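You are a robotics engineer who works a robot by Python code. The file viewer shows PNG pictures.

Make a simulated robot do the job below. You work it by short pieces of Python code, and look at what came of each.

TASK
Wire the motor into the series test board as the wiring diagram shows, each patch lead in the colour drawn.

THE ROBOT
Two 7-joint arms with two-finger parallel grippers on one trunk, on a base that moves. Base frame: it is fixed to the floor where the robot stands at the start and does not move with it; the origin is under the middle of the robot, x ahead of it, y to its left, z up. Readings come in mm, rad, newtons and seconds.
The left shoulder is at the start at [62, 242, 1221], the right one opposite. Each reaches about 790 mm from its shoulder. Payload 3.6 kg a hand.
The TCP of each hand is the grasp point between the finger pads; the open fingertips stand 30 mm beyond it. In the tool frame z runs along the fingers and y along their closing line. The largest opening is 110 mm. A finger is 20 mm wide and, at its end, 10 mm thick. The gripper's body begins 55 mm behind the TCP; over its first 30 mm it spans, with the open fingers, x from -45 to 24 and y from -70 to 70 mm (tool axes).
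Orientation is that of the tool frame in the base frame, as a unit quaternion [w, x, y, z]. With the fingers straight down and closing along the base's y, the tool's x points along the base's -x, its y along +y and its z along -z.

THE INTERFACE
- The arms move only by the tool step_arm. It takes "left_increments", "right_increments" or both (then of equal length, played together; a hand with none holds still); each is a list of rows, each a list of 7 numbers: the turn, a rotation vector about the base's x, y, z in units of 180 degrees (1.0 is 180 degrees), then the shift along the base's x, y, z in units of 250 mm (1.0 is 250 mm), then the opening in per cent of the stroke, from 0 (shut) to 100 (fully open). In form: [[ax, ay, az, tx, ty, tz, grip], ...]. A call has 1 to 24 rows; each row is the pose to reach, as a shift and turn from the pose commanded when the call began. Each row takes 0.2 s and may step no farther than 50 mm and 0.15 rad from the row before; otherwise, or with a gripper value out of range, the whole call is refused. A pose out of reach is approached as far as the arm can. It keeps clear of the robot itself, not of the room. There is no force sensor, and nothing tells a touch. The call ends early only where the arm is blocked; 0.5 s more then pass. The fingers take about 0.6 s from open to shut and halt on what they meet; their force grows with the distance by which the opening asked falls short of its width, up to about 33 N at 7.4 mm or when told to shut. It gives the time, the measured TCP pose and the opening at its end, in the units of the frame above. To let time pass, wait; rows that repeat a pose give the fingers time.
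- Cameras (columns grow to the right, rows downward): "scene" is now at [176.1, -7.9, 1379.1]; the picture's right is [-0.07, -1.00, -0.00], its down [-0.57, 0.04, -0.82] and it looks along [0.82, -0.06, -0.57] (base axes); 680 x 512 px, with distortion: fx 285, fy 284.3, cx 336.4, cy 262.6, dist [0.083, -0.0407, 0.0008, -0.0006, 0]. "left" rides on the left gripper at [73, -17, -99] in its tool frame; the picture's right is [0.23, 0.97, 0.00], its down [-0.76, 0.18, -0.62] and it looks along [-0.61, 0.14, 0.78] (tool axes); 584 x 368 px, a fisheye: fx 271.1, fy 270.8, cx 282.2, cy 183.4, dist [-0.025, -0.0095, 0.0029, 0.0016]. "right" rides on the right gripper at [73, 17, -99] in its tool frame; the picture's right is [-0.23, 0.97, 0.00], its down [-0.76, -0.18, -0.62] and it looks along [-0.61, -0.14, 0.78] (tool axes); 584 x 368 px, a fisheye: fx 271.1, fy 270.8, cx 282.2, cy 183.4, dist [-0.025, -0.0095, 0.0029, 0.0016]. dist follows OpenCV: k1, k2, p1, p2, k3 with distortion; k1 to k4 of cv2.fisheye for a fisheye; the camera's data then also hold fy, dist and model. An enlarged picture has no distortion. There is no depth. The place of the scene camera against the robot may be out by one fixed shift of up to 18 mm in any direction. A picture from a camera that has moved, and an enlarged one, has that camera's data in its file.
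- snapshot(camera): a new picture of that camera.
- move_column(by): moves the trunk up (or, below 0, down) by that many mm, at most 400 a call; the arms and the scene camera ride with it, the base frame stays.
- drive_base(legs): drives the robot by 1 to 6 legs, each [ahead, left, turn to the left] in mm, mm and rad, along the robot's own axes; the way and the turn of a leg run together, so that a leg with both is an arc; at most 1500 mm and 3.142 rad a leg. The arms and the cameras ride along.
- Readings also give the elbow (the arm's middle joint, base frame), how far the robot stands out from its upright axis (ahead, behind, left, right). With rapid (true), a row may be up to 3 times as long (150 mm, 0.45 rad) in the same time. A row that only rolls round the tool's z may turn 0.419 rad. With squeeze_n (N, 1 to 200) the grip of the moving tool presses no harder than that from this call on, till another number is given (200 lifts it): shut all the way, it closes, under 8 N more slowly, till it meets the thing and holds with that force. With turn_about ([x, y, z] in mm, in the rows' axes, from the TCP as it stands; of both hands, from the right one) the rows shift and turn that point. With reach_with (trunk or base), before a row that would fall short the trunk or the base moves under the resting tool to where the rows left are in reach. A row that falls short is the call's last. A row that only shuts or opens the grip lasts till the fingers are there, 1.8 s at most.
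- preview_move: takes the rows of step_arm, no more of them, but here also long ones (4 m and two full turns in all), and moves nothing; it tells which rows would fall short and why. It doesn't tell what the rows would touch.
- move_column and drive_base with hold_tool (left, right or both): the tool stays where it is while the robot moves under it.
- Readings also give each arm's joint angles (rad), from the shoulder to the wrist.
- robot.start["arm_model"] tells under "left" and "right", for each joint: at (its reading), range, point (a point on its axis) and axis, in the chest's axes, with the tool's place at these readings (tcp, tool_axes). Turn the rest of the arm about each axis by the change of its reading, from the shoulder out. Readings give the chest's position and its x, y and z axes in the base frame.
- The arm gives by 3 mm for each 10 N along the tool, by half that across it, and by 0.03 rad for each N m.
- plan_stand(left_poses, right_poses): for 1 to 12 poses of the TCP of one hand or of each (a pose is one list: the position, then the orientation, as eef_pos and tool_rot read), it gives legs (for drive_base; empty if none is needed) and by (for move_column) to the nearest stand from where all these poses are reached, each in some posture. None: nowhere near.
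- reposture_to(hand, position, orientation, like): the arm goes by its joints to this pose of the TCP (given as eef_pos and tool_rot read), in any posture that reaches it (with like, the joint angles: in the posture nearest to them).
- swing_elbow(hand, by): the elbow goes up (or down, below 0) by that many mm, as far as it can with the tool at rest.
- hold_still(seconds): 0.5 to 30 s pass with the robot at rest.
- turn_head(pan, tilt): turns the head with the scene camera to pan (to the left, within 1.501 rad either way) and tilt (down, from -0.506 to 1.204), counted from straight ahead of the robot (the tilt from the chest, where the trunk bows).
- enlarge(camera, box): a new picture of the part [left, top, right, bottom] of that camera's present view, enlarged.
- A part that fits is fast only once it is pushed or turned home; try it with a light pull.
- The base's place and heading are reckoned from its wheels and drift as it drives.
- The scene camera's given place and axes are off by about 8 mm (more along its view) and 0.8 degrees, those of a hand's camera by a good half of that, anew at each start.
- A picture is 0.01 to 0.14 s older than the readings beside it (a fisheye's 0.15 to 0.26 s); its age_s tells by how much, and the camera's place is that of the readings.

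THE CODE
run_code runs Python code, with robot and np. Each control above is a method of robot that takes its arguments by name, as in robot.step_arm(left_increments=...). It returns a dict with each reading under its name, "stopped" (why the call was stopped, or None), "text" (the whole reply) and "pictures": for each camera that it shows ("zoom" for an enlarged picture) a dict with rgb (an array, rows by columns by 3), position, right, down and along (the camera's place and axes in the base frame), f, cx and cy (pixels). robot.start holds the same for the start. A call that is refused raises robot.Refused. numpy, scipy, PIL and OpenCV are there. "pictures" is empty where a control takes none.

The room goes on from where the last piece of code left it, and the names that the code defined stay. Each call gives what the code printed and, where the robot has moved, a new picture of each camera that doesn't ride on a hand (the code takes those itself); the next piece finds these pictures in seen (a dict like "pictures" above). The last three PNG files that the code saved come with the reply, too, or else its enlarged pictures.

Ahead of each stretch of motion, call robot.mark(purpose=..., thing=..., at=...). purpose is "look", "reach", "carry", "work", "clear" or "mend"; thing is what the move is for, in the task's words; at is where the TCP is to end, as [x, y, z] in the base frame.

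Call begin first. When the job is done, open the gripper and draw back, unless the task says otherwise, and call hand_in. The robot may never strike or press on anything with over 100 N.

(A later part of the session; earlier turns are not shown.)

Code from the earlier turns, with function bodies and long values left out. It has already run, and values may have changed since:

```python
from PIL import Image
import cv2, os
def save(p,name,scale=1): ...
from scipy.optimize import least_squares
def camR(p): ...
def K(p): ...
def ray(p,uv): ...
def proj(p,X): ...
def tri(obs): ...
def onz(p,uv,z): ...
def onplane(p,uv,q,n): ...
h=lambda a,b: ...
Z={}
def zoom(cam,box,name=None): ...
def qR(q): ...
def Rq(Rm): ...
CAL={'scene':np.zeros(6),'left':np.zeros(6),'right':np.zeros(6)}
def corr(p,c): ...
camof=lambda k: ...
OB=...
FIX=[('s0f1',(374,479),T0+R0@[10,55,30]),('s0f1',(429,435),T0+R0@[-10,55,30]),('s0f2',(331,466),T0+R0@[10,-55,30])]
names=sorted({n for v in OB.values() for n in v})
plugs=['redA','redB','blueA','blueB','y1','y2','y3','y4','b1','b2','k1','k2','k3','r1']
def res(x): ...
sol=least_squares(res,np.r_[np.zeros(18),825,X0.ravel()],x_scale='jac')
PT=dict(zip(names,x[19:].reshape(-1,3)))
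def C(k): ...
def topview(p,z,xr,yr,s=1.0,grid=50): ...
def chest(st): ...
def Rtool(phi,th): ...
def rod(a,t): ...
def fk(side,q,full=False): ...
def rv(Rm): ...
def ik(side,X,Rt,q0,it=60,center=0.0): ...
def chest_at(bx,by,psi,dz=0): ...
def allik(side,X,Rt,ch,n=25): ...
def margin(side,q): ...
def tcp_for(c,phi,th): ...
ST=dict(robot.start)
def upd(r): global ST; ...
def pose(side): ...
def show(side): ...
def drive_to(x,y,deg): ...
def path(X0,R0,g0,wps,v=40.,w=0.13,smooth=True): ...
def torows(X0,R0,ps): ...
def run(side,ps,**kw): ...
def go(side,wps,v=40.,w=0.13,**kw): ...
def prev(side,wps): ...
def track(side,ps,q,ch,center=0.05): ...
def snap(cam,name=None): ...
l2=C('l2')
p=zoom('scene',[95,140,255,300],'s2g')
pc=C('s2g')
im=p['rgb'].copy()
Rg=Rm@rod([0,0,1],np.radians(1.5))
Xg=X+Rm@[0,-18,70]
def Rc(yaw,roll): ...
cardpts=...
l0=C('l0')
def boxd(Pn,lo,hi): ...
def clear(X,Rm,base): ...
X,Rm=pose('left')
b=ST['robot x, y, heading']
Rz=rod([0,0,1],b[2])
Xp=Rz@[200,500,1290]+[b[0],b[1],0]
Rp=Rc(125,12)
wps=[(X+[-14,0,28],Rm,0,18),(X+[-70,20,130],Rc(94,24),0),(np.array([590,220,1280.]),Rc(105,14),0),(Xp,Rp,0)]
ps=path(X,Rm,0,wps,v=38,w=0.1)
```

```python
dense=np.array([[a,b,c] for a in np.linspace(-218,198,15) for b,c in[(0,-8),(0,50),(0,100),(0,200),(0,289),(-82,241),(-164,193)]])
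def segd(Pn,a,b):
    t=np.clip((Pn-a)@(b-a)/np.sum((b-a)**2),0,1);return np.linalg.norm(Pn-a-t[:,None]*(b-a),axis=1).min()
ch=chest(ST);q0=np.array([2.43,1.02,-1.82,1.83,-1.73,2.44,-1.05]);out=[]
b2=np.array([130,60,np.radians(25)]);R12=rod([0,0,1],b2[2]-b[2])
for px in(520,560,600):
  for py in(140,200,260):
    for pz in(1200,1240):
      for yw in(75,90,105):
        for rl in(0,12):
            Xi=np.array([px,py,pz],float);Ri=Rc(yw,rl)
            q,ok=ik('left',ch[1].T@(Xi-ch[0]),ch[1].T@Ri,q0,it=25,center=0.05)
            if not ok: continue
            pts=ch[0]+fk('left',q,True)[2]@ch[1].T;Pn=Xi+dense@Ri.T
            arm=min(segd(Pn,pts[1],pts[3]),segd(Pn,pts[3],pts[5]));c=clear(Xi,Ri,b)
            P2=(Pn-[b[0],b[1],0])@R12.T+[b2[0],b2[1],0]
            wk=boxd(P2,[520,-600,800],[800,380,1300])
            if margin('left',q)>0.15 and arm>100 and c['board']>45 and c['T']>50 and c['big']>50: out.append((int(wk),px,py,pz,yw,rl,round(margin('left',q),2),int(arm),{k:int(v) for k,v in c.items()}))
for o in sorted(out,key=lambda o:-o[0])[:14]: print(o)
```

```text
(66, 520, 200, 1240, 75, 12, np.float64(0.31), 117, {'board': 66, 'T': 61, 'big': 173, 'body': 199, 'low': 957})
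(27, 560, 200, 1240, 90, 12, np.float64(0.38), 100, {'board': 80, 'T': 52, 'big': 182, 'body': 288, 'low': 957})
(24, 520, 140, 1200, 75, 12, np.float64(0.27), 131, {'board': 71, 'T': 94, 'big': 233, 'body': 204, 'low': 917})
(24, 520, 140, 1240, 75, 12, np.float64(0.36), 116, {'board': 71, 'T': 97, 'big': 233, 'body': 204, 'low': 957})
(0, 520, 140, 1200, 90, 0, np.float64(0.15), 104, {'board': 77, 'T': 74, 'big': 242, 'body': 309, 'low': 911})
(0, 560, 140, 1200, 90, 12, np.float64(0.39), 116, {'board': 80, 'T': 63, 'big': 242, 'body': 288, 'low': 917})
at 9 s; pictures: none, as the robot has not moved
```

```python
poses={'meterIN':((760,353,975),4.6),'switch':((800,-120,975),4.6),'low':((765,290,855),4.6),'lowR':((795,-60,855),4.6),
'redF':((485,83,809),-88),'y1':((635,-454,809),-100),'y4':((806,-476,809),-78),'b1':((570,-430,809),-176),'k2':((594,-283,809),178),'k3':((893,-437,809),-30),'r1':((785,-241,809),0),'r3':((960,-250,809),0),'drag':((680,-100,809),-90),'hi':((800,-380,1300),-90)}
seed=np.array([1.6,1.0,-1.9,1.5,-2.3,1.4,-1.5])
for stand in[(130,60,25,0),(160,60,20,0),(160,80,30,0),(170,100,20,0),(130,100,30,-50),(170,60,15,-50),(170,100,25,-50)]:
    ch=chest_at(*stand);o={}
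    for k,(c,phi) in poses.items():
        Xi,Ri=tcp_for(c,phi,33);s=seed.copy();s[6]=-2.2-np.radians(phi if phi<100 else phi-360)*0.7
        q,ok=ik('right',ch[1].T@(Xi-ch[0]),ch[1].T@Ri,s,it=50,center=0.2)
        o[k]=(round(float(margin('right',q)),2),round(float(q[3]),1)) if ok else None
    print(stand,o)
```

```text
(130, 60, 25, 0) {'meterIN': (0.07, 0.4), 'switch': (0.36, 1.9), 'low': (0.32, 0.7), 'lowR': (0.16, 1.7), 'redF': (0.53, 1.6), 'y1': (0.41, 1.5), 'y4': (0.6, 0.6), 'b1': (0.67, 1.1), 'k2': (0.73, 1.4), 'k3': None, 'r1': (0.19, 1.6), 'r3': None, 'drag': (0.46, 1.5), 'hi': (0.12, 0.7)}
(160, 60, 20, 0) {'meterIN': None, 'switch': (0.33, 1.9), 'low': (0.19, 0.7), 'lowR': (0.13, 1.8), 'redF': (0.45, 1.6), 'y1': (0.34, 1.6), 'y4': (0.64, 0.8), 'b1': (0.68, 1.2), 'k2': (0.73, 1.4), 'k3': (0.47, 0.6), 'r1': (0.12, 1.7), 'r3': None, 'drag': (0.46, 1.5), 'hi': (0.14, 0.9)}
(160, 80, 30, 0) {'meterIN': (0.43, 1.1), 'switch': (0.29, 2.1), 'low': (0.4, 1.2), 'lowR': (0.02, 1.9), 'redF': (0.51, 1.9), 'y1': (0.45, 1.6), 'y4': (0.65, 0.9), 'b1': (0.61, 1.2), 'k2': (0.69, 1.5), 'k3': (0.44, 0.7), 'r1': (0.03, 1.8), 'r3': (0.03, 0.8), 'drag': (0.39, 1.7), 'hi': None}
(170, 100, 20, 0) {'meterIN': (0.21, 0.9), 'switch': (0.34, 2.0), 'low': (0.36, 1.0), 'lowR': (0.09, 1.8), 'redF': (0.49, 1.8), 'y1': (0.37, 1.5), 'y4': (0.67, 0.7), 'b1': (0.67, 1.1), 'k2': (0.72, 1.4), 'k3': (0.19, 0.5), 'r1': (0.17, 1.7), 'r3': None, 'drag': (0.42, 1.6), 'hi': (0.13, 0.8)}
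(130, 100, 30, -50) {'meterIN': (0.51, 1.1), 'switch': (0.42, 2.0), 'low': (0.43, 1.3), 'lowR': (0.2, 1.9), 'redF': (0.53, 2.0), 'y1': (0.45, 1.6), 'y4': (0.66, 0.7), 'b1': (0.62, 1.1), 'k2': (0.7, 1.5), 'k3': (0.03, 0.5), 'r1': (0.38, 1.7), 'r3': None, 'drag': (0.38, 1.8), 'hi': None}
(170, 60, 15, -50) {'meterIN': None, 'switch': (0.43, 1.9), 'low': (0.1, 0.7), 'lowR': (0.23, 1.8), 'redF': (0.37, 1.7), 'y1': (0.25, 1.7), 'y4': (0.53, 1.0), 'b1': (0.68, 1.4), 'k2': (0.72, 1.5), 'k3': (0.54, 0.8), 'r1': (0.22, 1.8), 'r3': (0.02, 0.7), 'drag': (0.47, 1.6), 'hi': (0.17, 0.4)}
(170, 100, 25, -50) {'meterIN': (0.38, 1.1), 'switch': (0.38, 2.1), 'low': (0.42, 1.3), 'lowR': (0.12, 2.0), 'redF': (0.54, 2.0), 'y1': (0.35, 1.7), 'y4': (0.61, 1.0), 'b1': (0.65, 1.3), 'k2': (0.7, 1.6), 'k3': (0.43, 0.9), 'r1': (0.25, 1.8), 'r3': (0.06, 0.9), 'drag': (0.39, 1.8), 'hi': (0.0, 0.7)}
at 9 s; pictures: none, as the robot has not moved
```

```python
X,Rm=pose('left');Xc=np.array([560,170,1228.]);Rcc=Rc(90,12)
wps=[(X+[-14,0,28],Rm,0,18),(X+[-75,35,115],Rc(93,23),0),(Xc,Rcc,0)]
ps=path(X,Rm,0,wps,v=36,w=0.1)
print([min(clear(a,b_,b)[k] for a,b_,g in ps).round() for k in('board','T','big','body')])
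prev('left',wps)
robot.mark(purpose="carry",thing="wiring diagram card",at=Xc.round().tolist())
run('left',ps)
snap('left','l4');save(Z['l4'],'l4.png',2)
```

```text
[np.float64(31.0), np.float64(51.0), np.float64(212.0), np.float64(289.0)]
every row is in reach
left t 11.7 tcp [ 560.7  168.4 1226.8] yaw 90.0 tilt 12.4 roll 12.4 w 2.8 q [2.4, 1.1, -1.73, 2.09, -1.7, 2.35, -1.0] elbow [526.3, 434.9, 1325.7] chest [211.7, 10.2, 1222.5]
at 12 s; pictures: scene, l4.png
```

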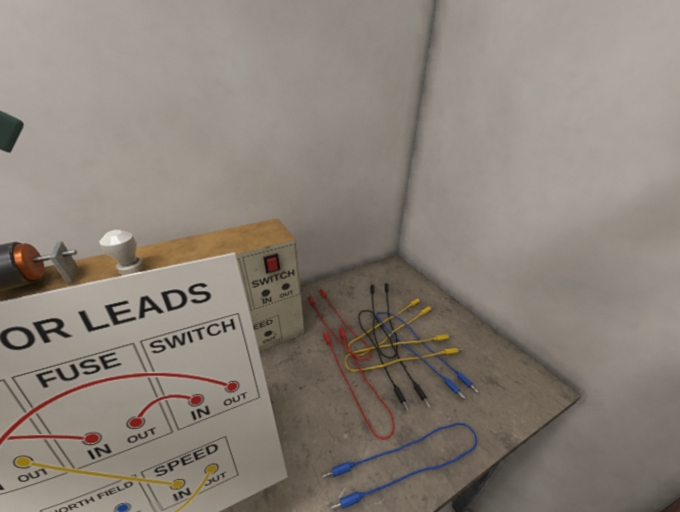

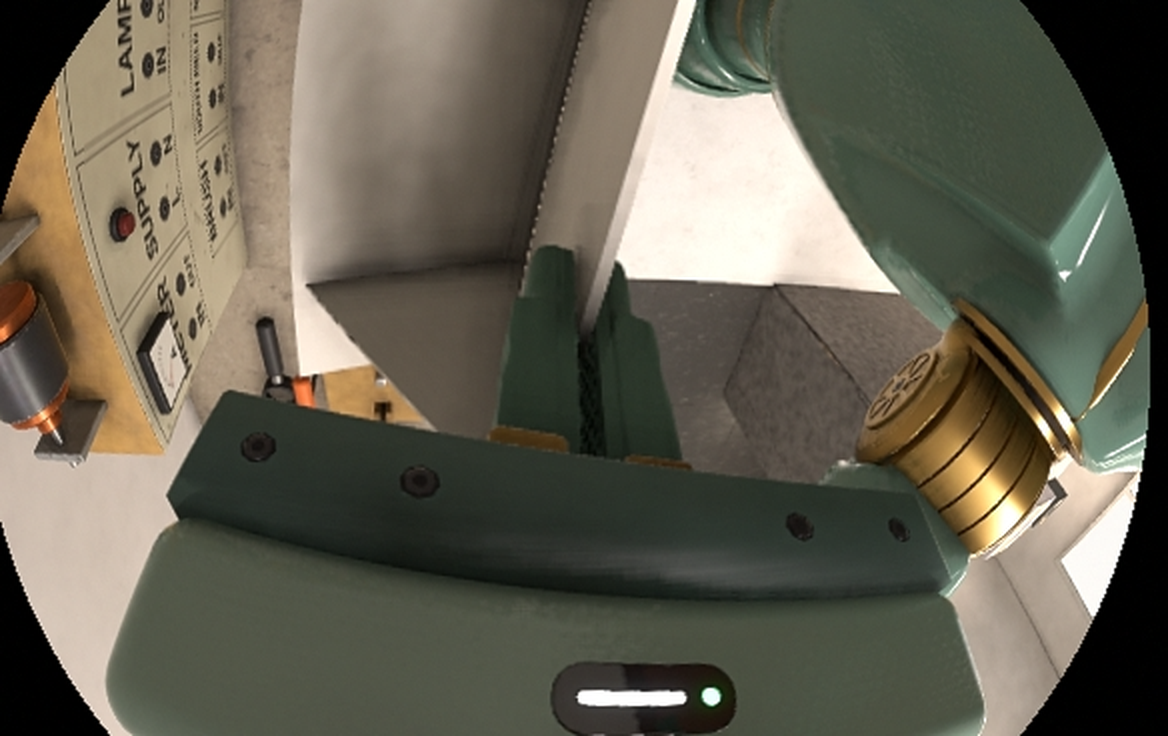

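```python
print('knob',tri([(C('l0'),h(911,331)),(C('r0'),h(1122,243)),(C('s0'),h(30,730))]))
X,Rm=pose('left');b=ST['robot x, y, heading'];ok=True
for t in np.linspace(0,1,10):
    bb=np.array(b)*(1-t)+t*np.array([165,90,np.radians(25)]);Rr_=rod([0,0,1],bb[2]-b[2])
    Xi=Rr_@(X-[b[0],b[1],0])+[bb[0],bb[1],0];c=clear(Xi,Rr_@Rm,bb);print(Xi,{k:int(v) for k,v in c.items()})
    ok&=min(c['board'],c['T'],c['big'])>20
print(ok)
if ok:
    robot.mark(purpose="carry",thing="wiring diagram card",at=Xi.round().tolist())
    drive_to(165,90,25);show('left');show('right')
```

```text
knob (array([606.9, 658.3, 831.2]), array([2.3, 3.8, 2.3]))
[ 560.7  168.4 1226.8] {'board': 79, 'T': 50, 'big': 213, 'body': 287, 'low': 944}
[ 545.7  208.9 1226.8] {'board': 106, 'T': 40, 'big': 163, 'body': 287, 'low': 944}
[ 527.8  248.1 1226.8] {'board': 104, 'T': 58, 'big': 116, 'body': 287, 'low': 944}
[ 507.2  285.6 1226.8] {'board': 106, 'T': 77, 'big': 73, 'body': 287, 'low': 944}
[ 484.1  321.4 1226.8] {'board': 112, 'T': 91, 'big': 33, 'body': 287, 'low': 944}
[ 458.5  355.1 1226.8] {'board': 121, 'T': 100, 'big': 0, 'body': 287, 'low': 944}
[ 430.8  386.5 1226.8] {'board': 135, 'T': 104, 'big': 21, 'body': 287, 'low': 944}
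[ 401.1  415.6 1226.8] {'board': 151, 'T': 103, 'big': 43, 'body': 287, 'low': 944}
[ 369.6  442.  1226.8] {'board': 172, 'T': 97, 'big': 59, 'body': 287, 'low': 944}
[ 336.6  465.8 1226.8] {'board': 199, 'T': 107, 'big': 71, 'body': 287, 'low': 944}
False
at 12 s; pictures: none, as the robot has not moved
```

```python
def clear(X,Rm,base):
    Pn=X+cardpts@Rm.T;loc=(Pn-[779,390,0])@rod([0,0,1],.08)
    return dict(board=boxd(loc,[-20,-540,800],[115,0,1170]),T=boxd(Pn,[660,420,800],[700,530,965]),big=boxd(Pn,[470,620,800],[900,1000,960]),bench=boxd(Pn,[320,300,700],[900,1200,835]),body=np.hypot(Pn[:,0]-base[0]-40*np.cos(base[2]),Pn[:,1]-base[1]-40*np.sin(base[2])).min(),low=Pn[:,2].min())
robot.mark(purpose="carry",thing="wiring diagram card",at=[337,466,1227])
drive_to(165,90,25);show('left');show('right')
robot.mark(purpose="look",thing="series test board",at=[337,466,1227])
upd(robot.turn_head(pan=-0.72,tilt=0.72));print(ST['head pan, tilt'])
snap('scene','s5');snap('right','r5');snap('left','l5')
print({k:v for k,v in Z['s5'].items() if k!='rgb'})
save(Z['r5'],'r5.png',2);save(Z['l5'],'l5.png',2)
```

```text
base [163.8, 94.2, 0.447]
left t 14.4 tcp [ 332.5  468.3 1226. ] yaw 135.6 tilt 12.4 roll 12.4 w 2.8 q [2.4, 1.09, -1.73, 2.09, -1.7, 2.35, -1.0] elbow [119.1, 631.1, 1328.0] chest [201.4, 108.5, 1223.1]
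right t 14.4 tcp [ 552.6  -39.1 1281.4] yaw 25.7 tilt 0.0 roll 0.0 w 110.1 q [2.79, 1.11, -1.9, 2.12, -1.73, 2.42, -3.01] elbow [514.5, -305.2, 1361.7] chest [201.4, 108.5, 1223.1]
[-0.719, 0.721]
{'position': array([ 323.4,   90.7, 1366.6]), 'right': array([-0.3, -1. ,  0. ]), 'down': array([-0.6,  0.2, -0.8]), 'along': array([ 0.7, -0.2, -0.7]), 'f': 285.0, 'cx': 336.4, 'cy': 262.6, 'fy': 284.3, 'dist': array([ 0.1, -0. ,  0. , -0. ,  0. ]), 'model': 'radial', 'age_s': 0.039}
at 16 s; pictures: scene, r5.png, l5.png
```

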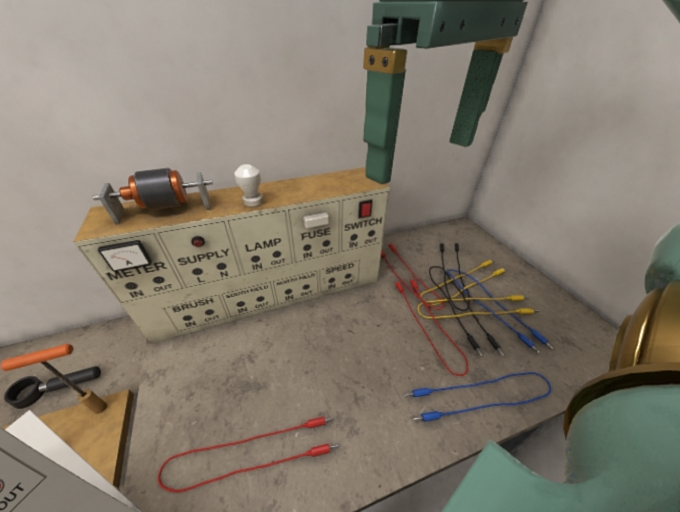

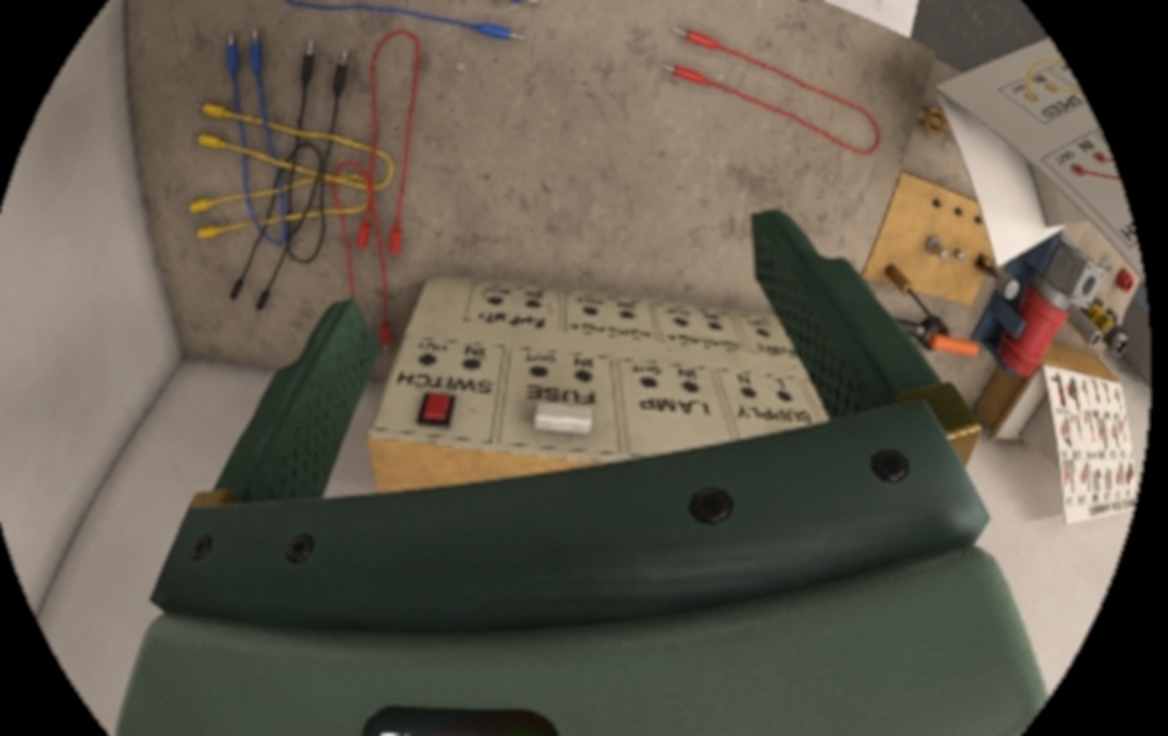

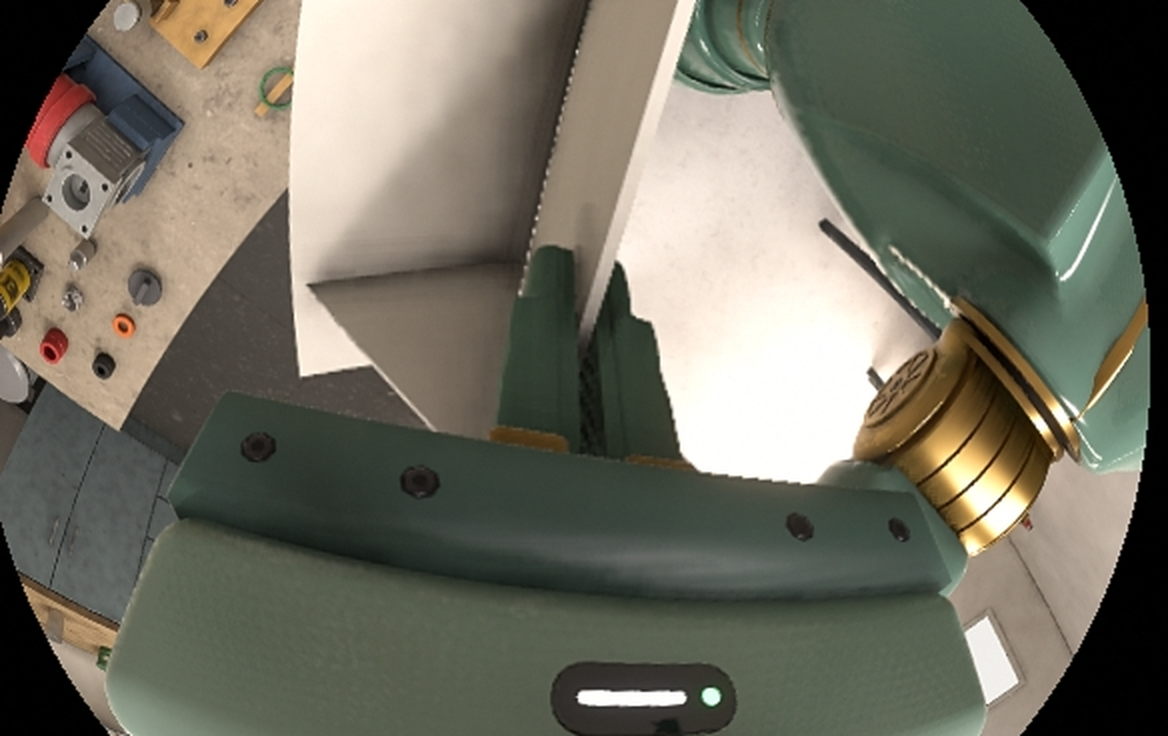

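```python
zoom('scene',[90,215,260,345],'s5a');zoom('scene',[230,190,400,320],'s5b');zoom('right',[190,120,330,235],'r5a')
```

```text
at 16 s; pictures: 051_zoom.png, 052_zoom.png, 053_zoom.png
```

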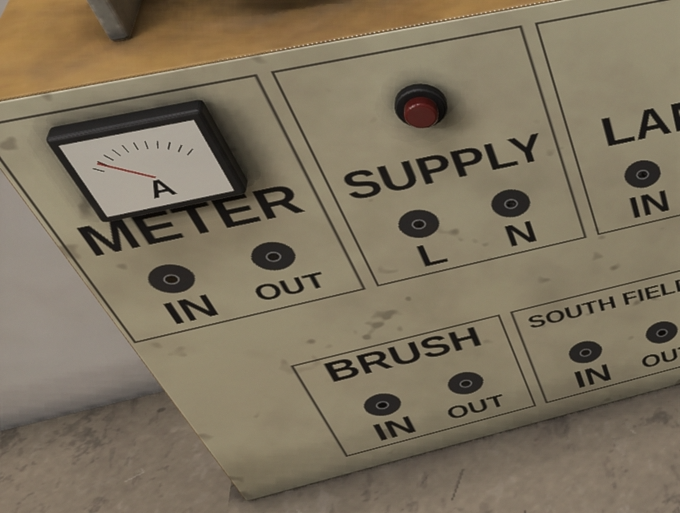

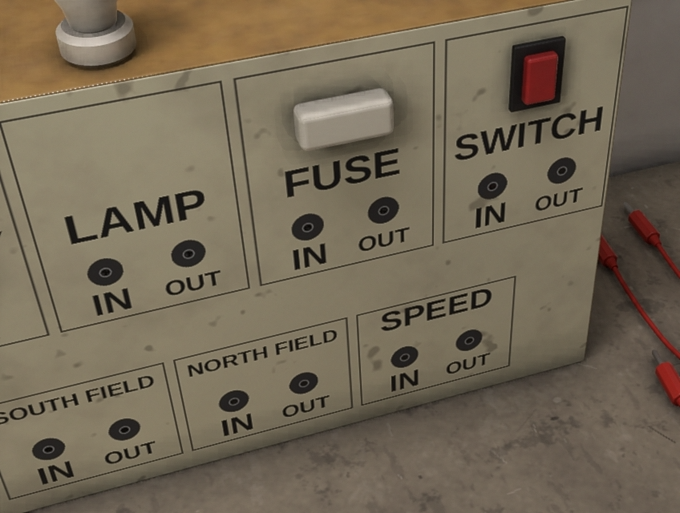

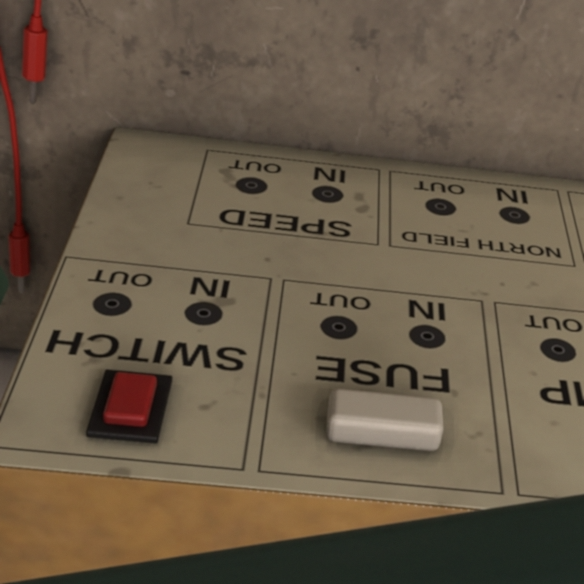

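```python
zoom('right',[300,125,420,225],'r5b');zoom('right',[85,5,275,185],'r5c');zoom('scene',[370,230,570,430],'s5c')
```

```text
at 16 s; pictures: 054_zoom.png, 055_zoom.png, 056_zoom.png
```

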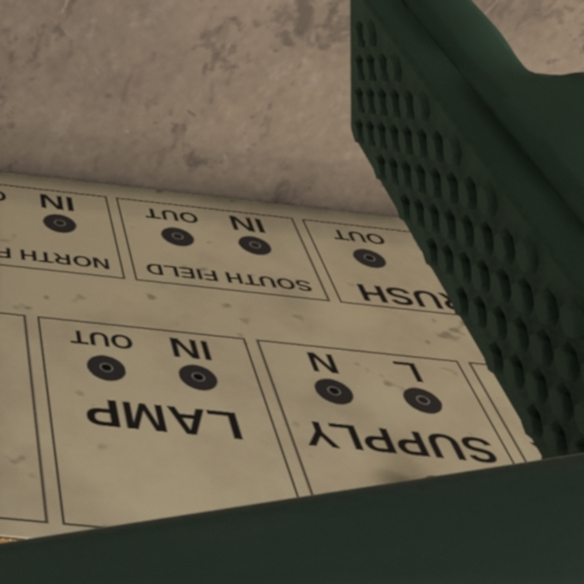

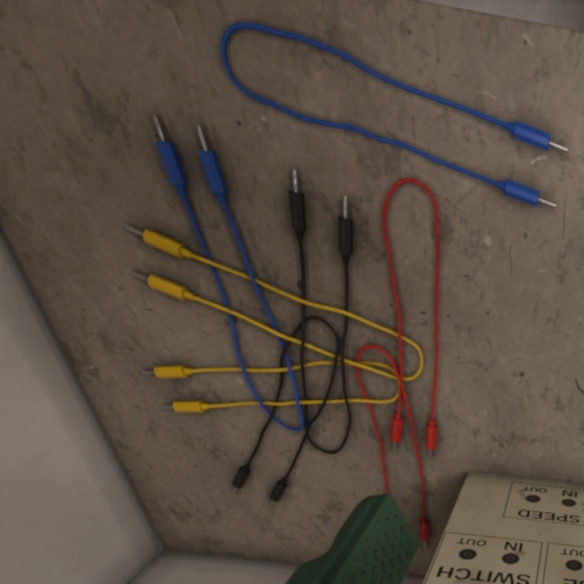

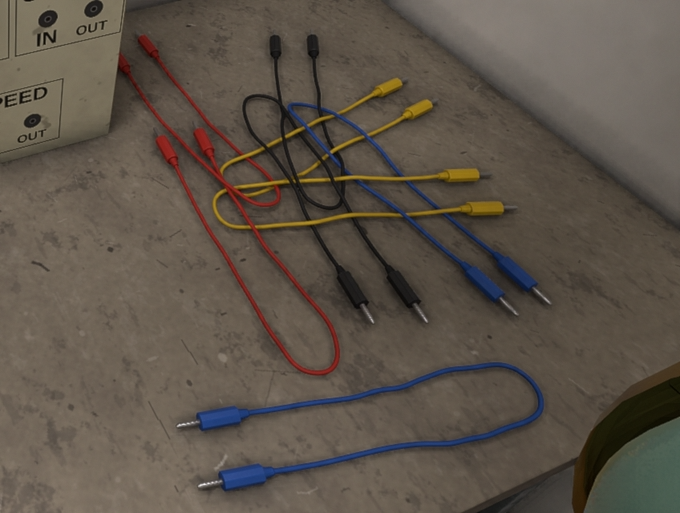

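```python
np.set_printoptions(precision=2,suppress=True,linewidth=170)
def disc(p,uv,r=26):
    g=cv2.cvtColor(p['rgb'],cv2.COLOR_RGB2GRAY).astype(np.float32);u,v=map(int,uv)
    W=cv2.resize(g[max(v-r,0):v+r+1,max(u-r,0):u+r+1],None,fx=4,fy=4,interpolation=cv2.INTER_CUBIC)
    bg=np.percentile(W,80);fg=np.percentile(W,8);m=(W<(bg+fg)/2).astype(np.uint8)
    cs,_=cv2.findContours(m,cv2.RETR_EXTERNAL,cv2.CHAIN_APPROX_NONE)
    c0=(float((u-max(u-r,0))*4),float((v-max(v-r,0))*4));cs=[c for c in cs if cv2.pointPolygonTest(c,c0,False)>=0]
    (a,b_),ax,an=cv2.fitEllipse(cs[0]);return ((a+.5)/4-.5+max(u-r,0),(b_+.5)/4-.5+max(v-r,0))
G={'s5a':dict(MI=(171,279),MO=(273,256),SL=(418,224),SN=(510,203),LI=(642,174),BI=(382,405),BO=(465,383),SFI=(585,352)),
's5b':dict(LI=(105,272),LO=(188,253),FI=(307,227),FO=(383,210),WI=(492,186),WO=(561,170),SFI=(48,449),SFO=(124,429),NFI=(233,401),NFO=(303,383),PI=(404,357),PO=(468,340)),
'r5a':dict(PO=(251,185),PI=(327,194),NFO=(440,206),NFI=(514,215),WO=(112,304),WI=(203,313),FO=(338,327),FI=(427,336),LO=(558,349)),
'r5b':dict(NFI=(59,223),SFO=(177,237),SFI=(254,245),BO=(369,258),LO=(106,368),LI=(198,377),SN=(333,391),SL=(422,400))}
OB2={k:{n:disc(Z[k],uv) for n,uv in v.items()} for k,v in G.items()}
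print(max(np.hypot(*(np.array(OB2[k][n])-G[k][n])) for k in G for n in G[k]))
OB2['r5c']=dict(blueA=(521,193),blueB=(532,135),b1=(170,162),b2=(212,171),k1=(297,212),k2=(346,236),y1=(162,242),y2=(166,286),y3=(169,372),y4=(187,406),k3=(241,476),k4=(279,488),r1=(397,429),r2=(431,436),r4=(423,530))
OB2['s5c']=dict(blueA=(219,417),blueB=(242,476),b1=(515,272),b2=(484,283),k1=(403,287),k2=(352,288),y1=(486,208),y2=(463,175),y3=(419,108),y4=(390,87),k3=(313,44),k4=(275,45),r1=(203,139),r2=(167,149),r3=(147,44))
OB2['r5']=dict(redA=h(689,74),redB=h(701,39));OB2['s5']=dict(redA=(316,422.5),redB=(320.5,450))
SOCK='MI MO SL SN LI LO FI FO WI WO BI BO SFI SFO NFI NFO PI PO'.split()
def sockets(bp):
    x0,y0,yaw,zu,zl,pitch,gap,pl,gl,off=bp[:10];e=np.array([np.sin(yaw),-np.cos(yaw),0]);o={}
    for i,n in enumerate(SOCK):
        if i<10: u=(i//2-2)*pitch+(i%2-.5)*gap;z=zu
        else: j=i-10;u=(j//2-1.5)*pl+(j%2-.5)*gl+off;z=zl
        o[n]=np.array([x0,y0,z])+u*e
    return o
pl2=['redA','redB','blueA','blueB','y1','y2','y3','y4','b1','b2','k1','k2','k3','k4','r1','r2','r3','r4']
X2=np.array([onz(C([k for k in OB2 if n in OB2[k]][0]),[OB2[k] for k in OB2 if n in OB2[k]][0][n],809) for n in pl2])
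T5=pose('right');H5=rod([0,0,1],ST['robot x, y, heading'][2]);B5=np.r_[ST['robot x, y, heading'][:2],0]
def corr_s(p,c,sh,H):
    q=corr(p,c);q['position']=q['position']+H@sh;return q
def res2(x):
    c={'scene':x[0:6],'left':x[6:12],'right':x[12:18]};zt=x[18];sh=x[19:22];od=x[22:25];bp=x[25:35]
    X=x[35:35+3*len(names)].reshape(-1,3);Xn=x[35+3*len(names):].reshape(-1,3);o=[]
    cc=lambda k,H:corr_s(Z[k],c['scene'],sh,H) if k[0]=='s' else corr(Z[k],c[camof(k)])
    for k,v in OB.items():
        s=0.7 if len(k)==2 else 1.2
        o+=list(((proj(cc(k,np.eye(3)),X[[names.index(n) for n in v]])-np.array(list(v.values())))/s).ravel())
    for k,uv,Xf in FIX: o+=list((proj(cc(k,np.eye(3)),Xf)-uv)/6)
    W=sockets(bp);W.update(zip(pl2,Xn))
    for k,v in OB2.items():
        for n,uv in v.items(): o+=list((proj(cc(k,H5),W[n])-uv)/(0.5 if n in SOCK else 1.0))
    Ro=rod([0,0,1],od[2])
    for n in names:
        if n in W: o+=list((Ro@(X[names.index(n)]-B5)+B5+[od[0],od[1],0]-W[n])/1.0)
    o+=list(c['scene'][:3]/5)+list(c['scene'][3:]/0.009)+list(sh/9)+list(od/[10,10,0.02])
    for a in('left','right'): o+=list(c[a][:3]/3)+list(c[a][3:]/0.005)
    o+=[(X[names.index(n),2]-zt)/1 for n in plugs]+list((Xn[:,2]-zt)/0.5)
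    return np.array(o)
x0=np.r_[sol.x[:19],0,0,0,0,0,0,795,120,.08,975,860,108,43,108,43,0,sol.x[19:],X2.ravel()]
sol2=least_squares(res2,x0,x_scale='jac',max_nfev=15);x=sol2.x
print('rms',np.sqrt(np.mean(sol2.fun**2)),'zplug',x[18],'\nscene',x[:3],np.degrees(x[3:6]),x[19:22],'\nleft',x[6:9],np.degrees(x[9:12]),'\nright',x[12:15],np.degrees(x[15:18]),'\nodo',x[22:24],np.degrees(x[24]),'\nboard',x[25:35],np.degrees(x[27]))
sd=np.sqrt(np.diag(np.linalg.inv(sol2.jac.T@sol2.jac)));print('sd',sd[12:15],np.degrees(sd[15:18]),sd[18],sd[25:35])
BP=x[25:35].copy();SK=sockets(BP);PL=dict(zip(pl2,x[35+3*len(names):].reshape(-1,3)))
CAL['right']=x[12:18].copy();CAL['left']=x[6:12].copy();CAL['scene']=np.r_[x[:3]+camR(Z['s5']).T@H5@x[19:22],x[3:6]];ODO=x[22:25].copy()
for n in SOCK: print(n,SK[n])
for n in pl2: print(n,PL[n])
```

```text
0.8157347352193338
rms 0.42609215523758165 zplug 799.4778961780308 
scene [-8.88  1.89  0.01] [-0.42 -0.16 -0.14] [ 0.61  6.52 -8.62] 
left [-2.34  2.21 -1.59] [-0.24  0.02  0.15] 
right [2.04 0.39 2.96] [-0.11 -0.22  0.02] 
odo [0.07 0.33] 0.1664820111695746 
board [805.28 126.72   0.08 962.83 840.79 111.41  44.47 111.52  44.51  -0.07] 4.740796604207667
sd [2.54 1.48 1.35] [0.1  0.12 0.14] 5.665662917233051 [4.86 1.59 0.   4.16 5.39 1.14 0.47 1.14 0.48 0.14]
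MI [785.03 370.93 962.83]
MO [788.71 326.61 962.83]
SL [794.24 259.91 962.83]
SN [797.91 215.59 962.83]
LI [803.45 148.88 962.83]
LO [807.12 104.56 962.83]
FI [812.65  37.86 962.83]
FO [816.33  -6.46 962.83]
WI [821.86 -73.17 962.83]
WO [ 825.54 -117.49  962.83]
BI [789.61 315.67 840.79]
BO [793.29 271.32 840.79]
SFI [798.83 204.54 840.79]
SFO [802.51 160.18 840.79]
NFI [808.05  93.4  840.79]
NFO [811.73  49.04 840.79]
PI [817.26 -17.74 840.79]
PO [820.94 -62.1  840.79]
redA [521.44  87.91 799.49]
redB [479.22  89.91 799.47]
blueA [ 521.14 -117.52  799.41]
blueB [ 478.65 -113.37  799.52]
y1 [ 634.34 -455.44  799.57]
y2 [ 675.15 -463.42  799.59]
y3 [ 768.81 -486.69  799.42]
y4 [ 807.28 -477.94  799.46]
b1 [ 567.29 -429.44  799.38]
b2 [ 565.65 -394.11  799.45]
k1 [ 580.94 -323.37  799.44]
k2 [ 591.47 -280.38  799.44]
k3 [ 895.34 -436.98  799.52]
k4 [ 904.67 -392.05  799.54]
r1 [ 786.07 -237.97  799.51]
r2 [ 784.82 -196.67  799.46]
r3 [ 949.13 -246.38  799.48]
r4 [ 931.21 -206.03  799.48]
at 16 s; pictures: none, as the robot has not moved
```

```python
TH=32.
def sim(side,wps,q=None,X0=None,R0=None,every=3):
    ch=chest(ST)
    if q is None: q=np.array(ST[side+'_joint angles']);X0,R0=pose(side)
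    elif X0 is None: X0,R0=fk(side,q);X0=ch[0]+ch[1]@X0;R0=ch[1]@R0
    ps=path(X0,R0,0,wps);tr=track(side,ps,q,ch)
    if every:
        for (Xi,_,_),(q,ok,e) in list(zip(ps,tr))[::-1][::every][::-1]: print(Xi.round(),q.round(2).tolist(),ok,e.round())
    return tr[-1][0]
XA,RA=tcp_for(PL['blueA'],87,TH)
wps=[(XA+[0,0,60],RA,30),(XA,RA,30)]
sim('right',wps);prev('right',wps)
ch=chest(ST)
for q in allik('right',XA,RA,ch,40): print(q.round(2).tolist(),'m %.2f'%margin('right',q),(ch[0]+ch[1]@fk('right',q,True)[2][3]).round())
```

```text
[ 551.  -44. 1260.] [2.71, 1.18, -1.84, 2.2, -1.75, 2.37, -3.0] True [ 518. -316. 1341.]
[ 542.  -70. 1145.] [2.97, 1.41, -2.37, 2.51, -1.75, 1.88, -3.0] False [ 492. -359. 1281.]
[ 533.  -96. 1030.] [2.97, 1.35, -2.57, 2.51, -1.75, 1.55, -3.0] False [ 497. -352. 1293.]
[ 523. -122.  915.] [2.97, 1.26, -2.57, 2.51, -1.69, 1.38, -3.0] False [ 500. -341. 1319.]
[ 521. -130.  819.] [-0.43, 1.72, -0.66, 2.16, -2.7, 0.02, -2.88] True [ 490. -366. 1234.]
right hand would fall short: row 1, 2 (row 1: joint 1, 7 at its end (1 is at the shoulder); short by 333.0 mm and 0.96 rad; another posture of the arm reaches the last pose; with reach_with the robot looks for a place from which the rows are in reach)
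[1.26, -0.14, 2.22, 2.16, -0.04, -2.34, -2.48] m 0.26 [ 565.   38. 1077.]
[-0.51, 1.74, -0.59, 2.16, -0.91, -0.02, 1.64] m 0.35 [ 495. -363. 1236.]
[-0.47, 0.21, 0.63, 2.16, 1.72, -2.02, -0.7] m 0.35 [ 227. -238.  956.]
[-0.43, 1.72, -0.66, 2.16, -2.72, 0.02, -2.86] m 0.14 [ 490. -366. 1234.]
[-0.68, 0.54, 0.47, 2.16, -2.37, 1.52, 1.5] m 0.35 [ 246. -328. 1019.]
[1.35, -0.08, 2.29, 2.16, 1.39, 2.19, -1.04] m 0.27 [ 583.   25. 1098.]
[2.64, 1.4, 2.55, 2.16, 2.23, 0.02, -1.52] m 0.02 [ 495. -363. 1236.]
[-0.47, 1.73, -0.62, 2.16, -0.39, -0.01, 1.11] m 0.35 [ 492. -365. 1235.]
[-0.15, 1.68, -0.91, 2.16, 1.38, -0.07, -0.66] m 0.35 [ 478. -374. 1228.]
[-0.54, 1.75, -0.57, 2.16, 2.0, 0.03, -1.29] m 0.35 [ 497. -362. 1237.]
[-0.73, 0.63, 0.43, 2.16, 1.65, -1.39, -0.77] m 0.35 [ 257. -348. 1040.]
[0.9, 1.66, -1.88, 2.16, 1.51, -0.2, -0.78] m 0.35 [ 453. -387. 1216.]
at 16 s; pictures: scene
```

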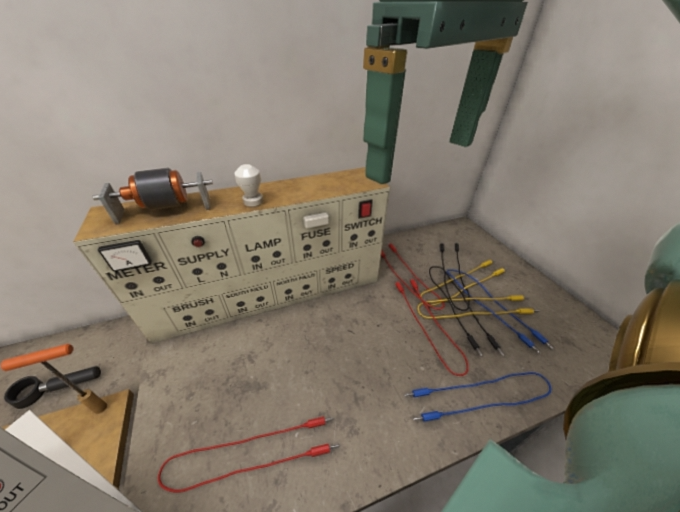

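```python
def zoomat(cam,X,name,size=None,ref=None):
    p=robot.snapshot(camera=cam)['pictures'][cam] if ref is None else ref
    u=proj(corr(p,CAL[cam]),X);Hh,Ww=p['rgb'].shape[:2]
    if cam=='scene': sx=(size or 113);sy=sx*0.753
    else: sx=sy=size or 98
    l=np.clip(u[0]-sx/2,0,Ww-sx);t=np.clip(u[1]-sy/2,0,Hh-sy)
    return zoom(cam,[l,t,l+sx,t+sy],name)
def dots(name,pts,fn=None,col=(0,255,0),scale=1,im=None,lines=()):
    p=C(name);im=(p['rgb'] if im is None else im).copy()
    if scale!=1: im=cv2.resize(im,None,fx=scale,fy=scale,interpolation=cv2.INTER_CUBIC)
    f=lambda X:tuple(int(round(a*16)) for a in (proj(p,X)+.5)*scale-.5)
    for X in pts: cv2.circle(im,f(X),24,col,-1,cv2.LINE_AA,4)
    for Ln in lines:
        for a,b_ in zip(Ln[:-1],Ln[1:]): cv2.line(im,f(a),f(b_),col,1,cv2.LINE_AA,4)
    if fn: Image.fromarray(im).save(fn)
    return im
X,Rm=pose('right');ims=[]
for nm,sg in(('r5f1',1),('r5f2',-1)):
    zoomat('right',X+Rm@[0,55*sg,20],nm)
    ims.append(dots(nm,[X+Rm@[a,55*sg,c] for a in(-10,10) for c in(30,0)]))
Image.fromarray(np.hstack(ims)).save('f.png')
Xpre=XA+[0,-15,85]
ch=chest(ST);qg,ok=ik('right',ch[1].T@(Xpre-ch[0]),ch[1].T@RA,[1.2,1.5,-1.9,2.3,1.3,-0.7,-0.5],center=0.0);print(qg,ok)
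q0=np.array(ST['right_joint angles'])
for t in np.linspace(0,1,9):
    x_,R_,pts,_=fk('right',q0*(1-t)+qg*t,True);print((ch[0]+ch[1]@x_).round(),(ch[0]+ch[1]@pts[3]).round())
RI=Rtool(np.degrees(BP[2]),TH);nb=np.array([np.cos(BP[2]),np.sin(BP[2]),0])
XI=SK['NFO']-45*nb-23*RI[:,2]
sim('right',[(XA,RA,30),(XA+[0,0,50],RA,0),(XI,RI,0)],q=qg)
```

```text
[ 1.12  1.96 -1.86  2.35  1.87 -0.52 -0.93] True
[ 553.  -41. 1282.] [ 514. -306. 1363.]
[ 524.  -10. 1241.] [ 529. -316. 1320.]
[ 499.   23. 1237.] [ 530. -330. 1280.]
[ 513.   51. 1255.] [ 517. -346. 1246.]
[ 574.   61. 1252.] [ 495. -364. 1223.]
[ 649.   41. 1191.] [ 466. -380. 1213.]
[ 680.  -11. 1079.] [ 434. -395. 1217.]
[632. -82. 965.] [ 404. -404. 1234.]
[ 520. -145.  904.] [ 379. -407. 1263.]
[ 520. -141.  883.] [1.1, 1.89, -1.9, 2.31, 1.79, -0.44, -0.91] True [ 397. -404. 1253.]
[ 521. -130.  869.] [1.05, 1.82, -1.9, 2.3, 1.64, -0.38, -0.79] True [ 417. -400. 1243.]
[582. -84. 867.] [1.21, 1.65, -1.95, 2.3, 0.85, -0.46, 0.45] True [ 457. -384. 1210.]
[643. -38. 864.] [1.25, 1.41, -1.88, 2.24, 0.65, -0.79, 1.25] True [ 515. -346. 1180.]
[705.   7. 862.] [1.25, 1.15, -1.77, 2.07, 0.8, -1.15, 1.72] True [ 566. -287. 1151.]
[755.  44. 860.] [1.27, 0.92, -1.69, 1.84, 0.98, -1.38, 1.99] True [ 597. -226. 1131.]
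at 16 s; pictures: f.png
```

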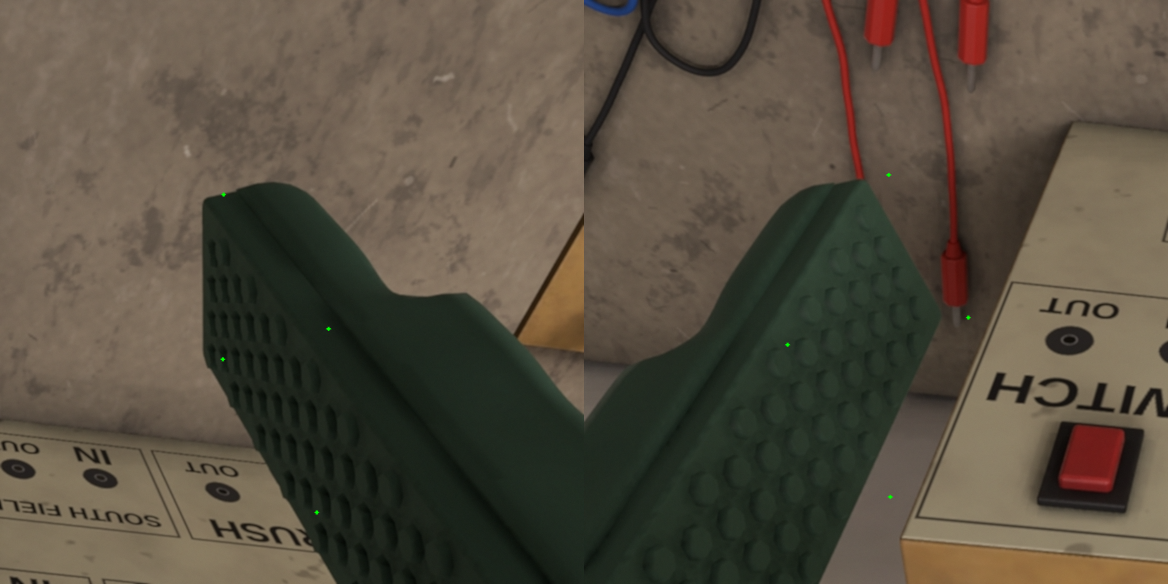

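```python
T5=pose('right')
robot.mark(purpose="reach",thing="blue patch lead",at=XA.round().tolist())
upd(robot.reposture_to(hand='right',position=Xpre.tolist(),orientation=[float(a) for a in Rq(RA)],like=[1.15,1.85,-1.8,2.35,1.8,-0.6,-0.85]))
show('right')
snap('right','r6');snap('scene','s6');save(Z['r6'],'r6.png',2)
zoomat('right',PL['blueA'],'r6a',ref=Z['r6']);Image.fromarray(dots('r6a',[PL['blueA'],PL['blueB']])).save('a.png')
```

```text
right t 20.3 tcp [ 520.  -144.3  902.3] yaw 86.8 tilt 32.0 roll -0.1 w 110.1 q [1.05, 1.95, -1.82, 2.35, 1.88, -0.48, -0.96] elbow [385.7, -402.8, 1271.6] chest [200.1, 109.2, 1225.3]
at 20 s; pictures: scene, r6.png, a.png
```

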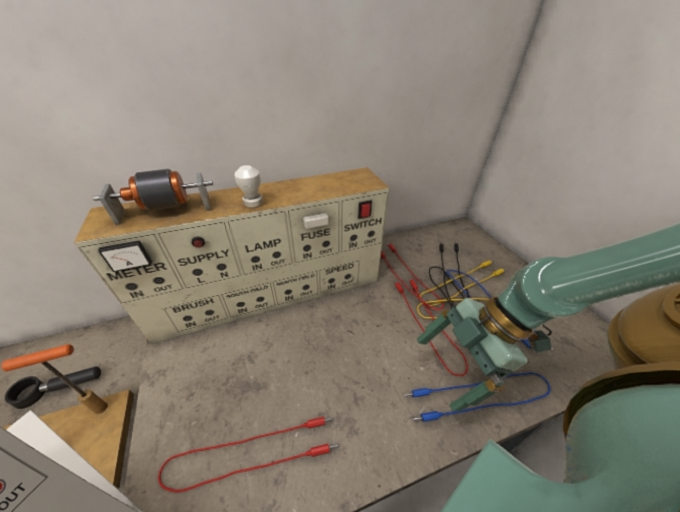

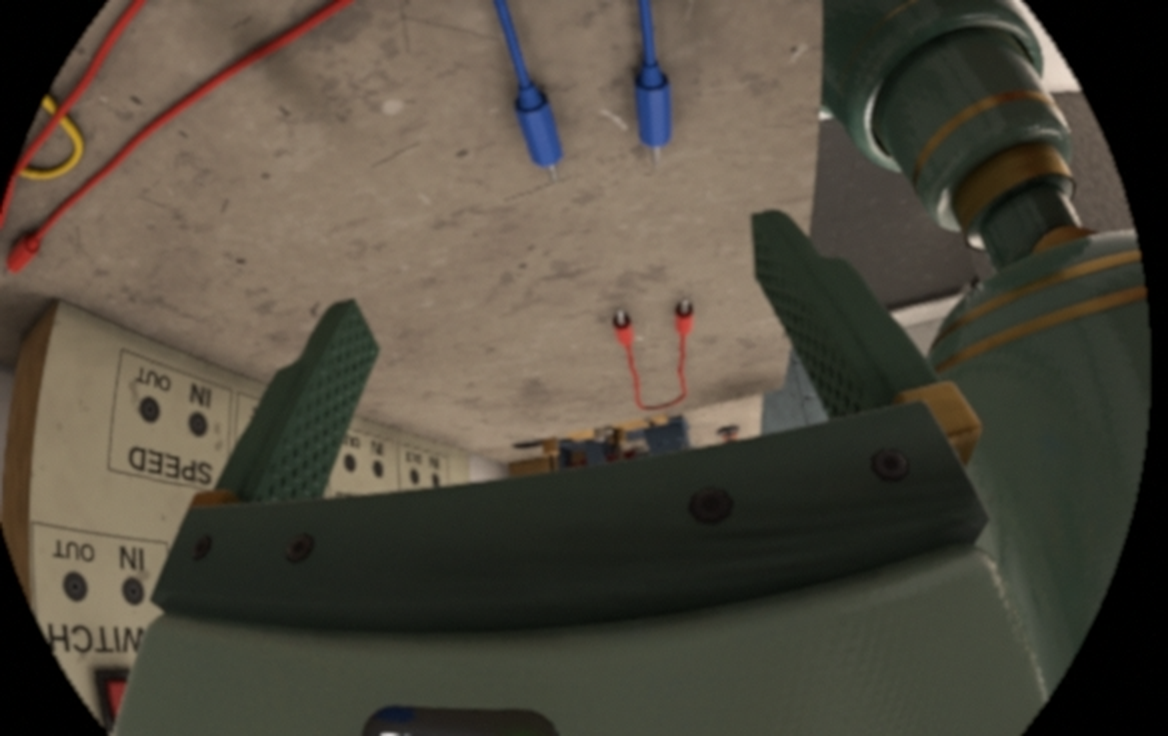

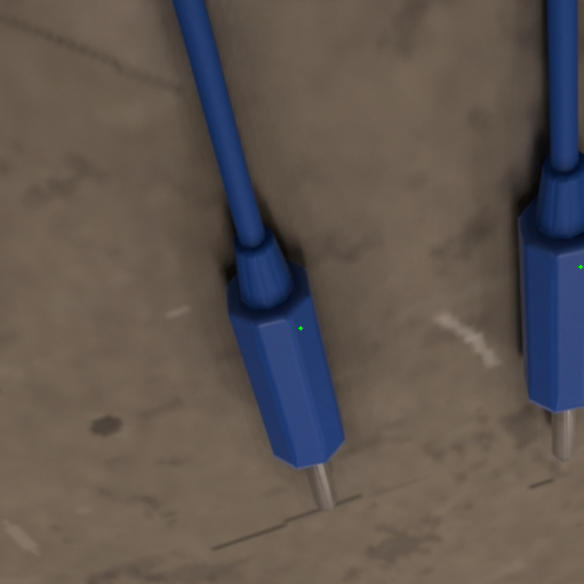

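```python
ZT=793.
zoom('right',[170,0,390,170],'r6b');zoom('right',[20,160,130,320],'r6c');zoom('scene',[300,330,440,435],'s6a');zoom('scene',[400,290,560,430],'s6b')
def rect(p,c,e1,e2,half,s):
    a=np.arange(-half[0],half[0]+1e-6,1/s);b_=np.arange(-half[1],half[1]+1e-6,1/s);A,B=np.meshgrid(a,b_)
    W=np.array(c)+A[...,None]*e1+B[...,None]*e2;uv=proj(p,W.reshape(-1,3)).reshape(*A.shape,2).astype(np.float32)
    return cv2.remap(np.ascontiguousarray(p['rgb']),uv[...,0],uv[...,1],cv2.INTER_CUBIC),W
EX=np.array([1.,0,0]);EY=np.array([0,1.,0]);EZ=np.array([0,0,1.])
def tmatch(ka,kb,xr,yr,s=2,hw=11,srch=9,thr=0.8):
    c=[np.mean(xr),np.mean(yr),ZT];half=((yr[1]-yr[0])/2,(xr[1]-xr[0])/2);ims=[];ms=[]
    for k in(ka,kb):
        im,W=rect(C(k),c,-EY,-EX,half,s);f=im.astype(np.float32);g=f.mean(2);med=np.median(f[g>25],axis=0)
        ch=f/np.maximum(g,1)[...,None]-med/med.mean();bad=(cv2.GaussianBlur(np.abs(ch).max(2),(0,0),1)>0.1)|(g<0.45*med.mean())
        ms.append(cv2.dilate(bad.astype(np.uint8),np.ones((9,9),np.uint8)));g=np.log(g+5);ims.append(cv2.GaussianBlur(g,(0,0),1.3)-cv2.GaussianBlur(g,(0,0),8))
    w=int(hw*s);sr=int(srch*s);out=[]
    for i in range(w+sr,ims[0].shape[0]-w-sr,w):
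        for j in range(w+sr,ims[0].shape[1]-w-sr,w):
            if ms[0][i-w:i+w+1,j-w:j+w+1].any(): continue
            cc=cv2.matchTemplate(ims[1][i-w-sr:i+w+sr+1,j-w-sr:j+w+sr+1],ims[0][i-w:i+w+1,j-w:j+w+1],cv2.TM_CCOEFF_NORMED)
            a,b_=np.unravel_index(cc.argmax(),cc.shape)
            if cc[a,b_]<thr or min(a,b_)==0 or max(a,b_)==2*sr or ms[1][i+a-sr-w:i+a-sr+w+1,j+b_-sr-w:j+b_-sr+w+1].any(): continue
            da=.5*(cc[a-1,b_]-cc[a+1,b_])/(cc[a-1,b_]-2*cc[a,b_]+cc[a+1,b_]);db=.5*(cc[a,b_-1]-cc[a,b_+1])/(cc[a,b_-1]-2*cc[a,b_]+cc[a,b_+1])
            Pa=W[i,j];Pb=Pa-EX*(a-sr+da)/s-EY*(b_-sr+db)/s;out.append((proj(C(ka),Pa),proj(C(kb),Pb),Pa,Pb-Pa))
    if out: print(ka,kb,len(out),'median shift',np.median([o[3] for o in out],0),'sd',np.std([o[3] for o in out],0))
    return out
TM={}
for ka,kb,xr,yr in[('r6b','s6a',(430,660),(-190,60)),('r6b','s5c',(430,660),(-220,-20)),('r6b','r5c',(430,660),(-220,-20)),('r5c','s5c',(430,950),(-580,-60)),('r5','s5',(480,790),(-150,350))]:
    TM[ka,kb]=tmatch(ka,kb,xr,yr,thr=0.75)
```

```text
r6b s6a 182 median shift [-5.86 -7.46  0.  ] sd [1.05 0.9  0.  ]
r6b s5c 94 median shift [-5.79 -6.71  0.  ] sd [0.96 0.8  0.  ]
r6b r5c 68 median shift [-5.33 -6.92  0.  ] sd [1.14 0.85 0.  ]
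r5c s5c 688 median shift [-0.8  0.8  0. ] sd [0.66 0.96 0.  ]
r5 s5 736 median shift [1.1  2.99 0.  ] sd [0.4 0.5 0. ]
at 20 s; pictures: 069_zoom.png, 070_zoom.png, 071_zoom.png
```

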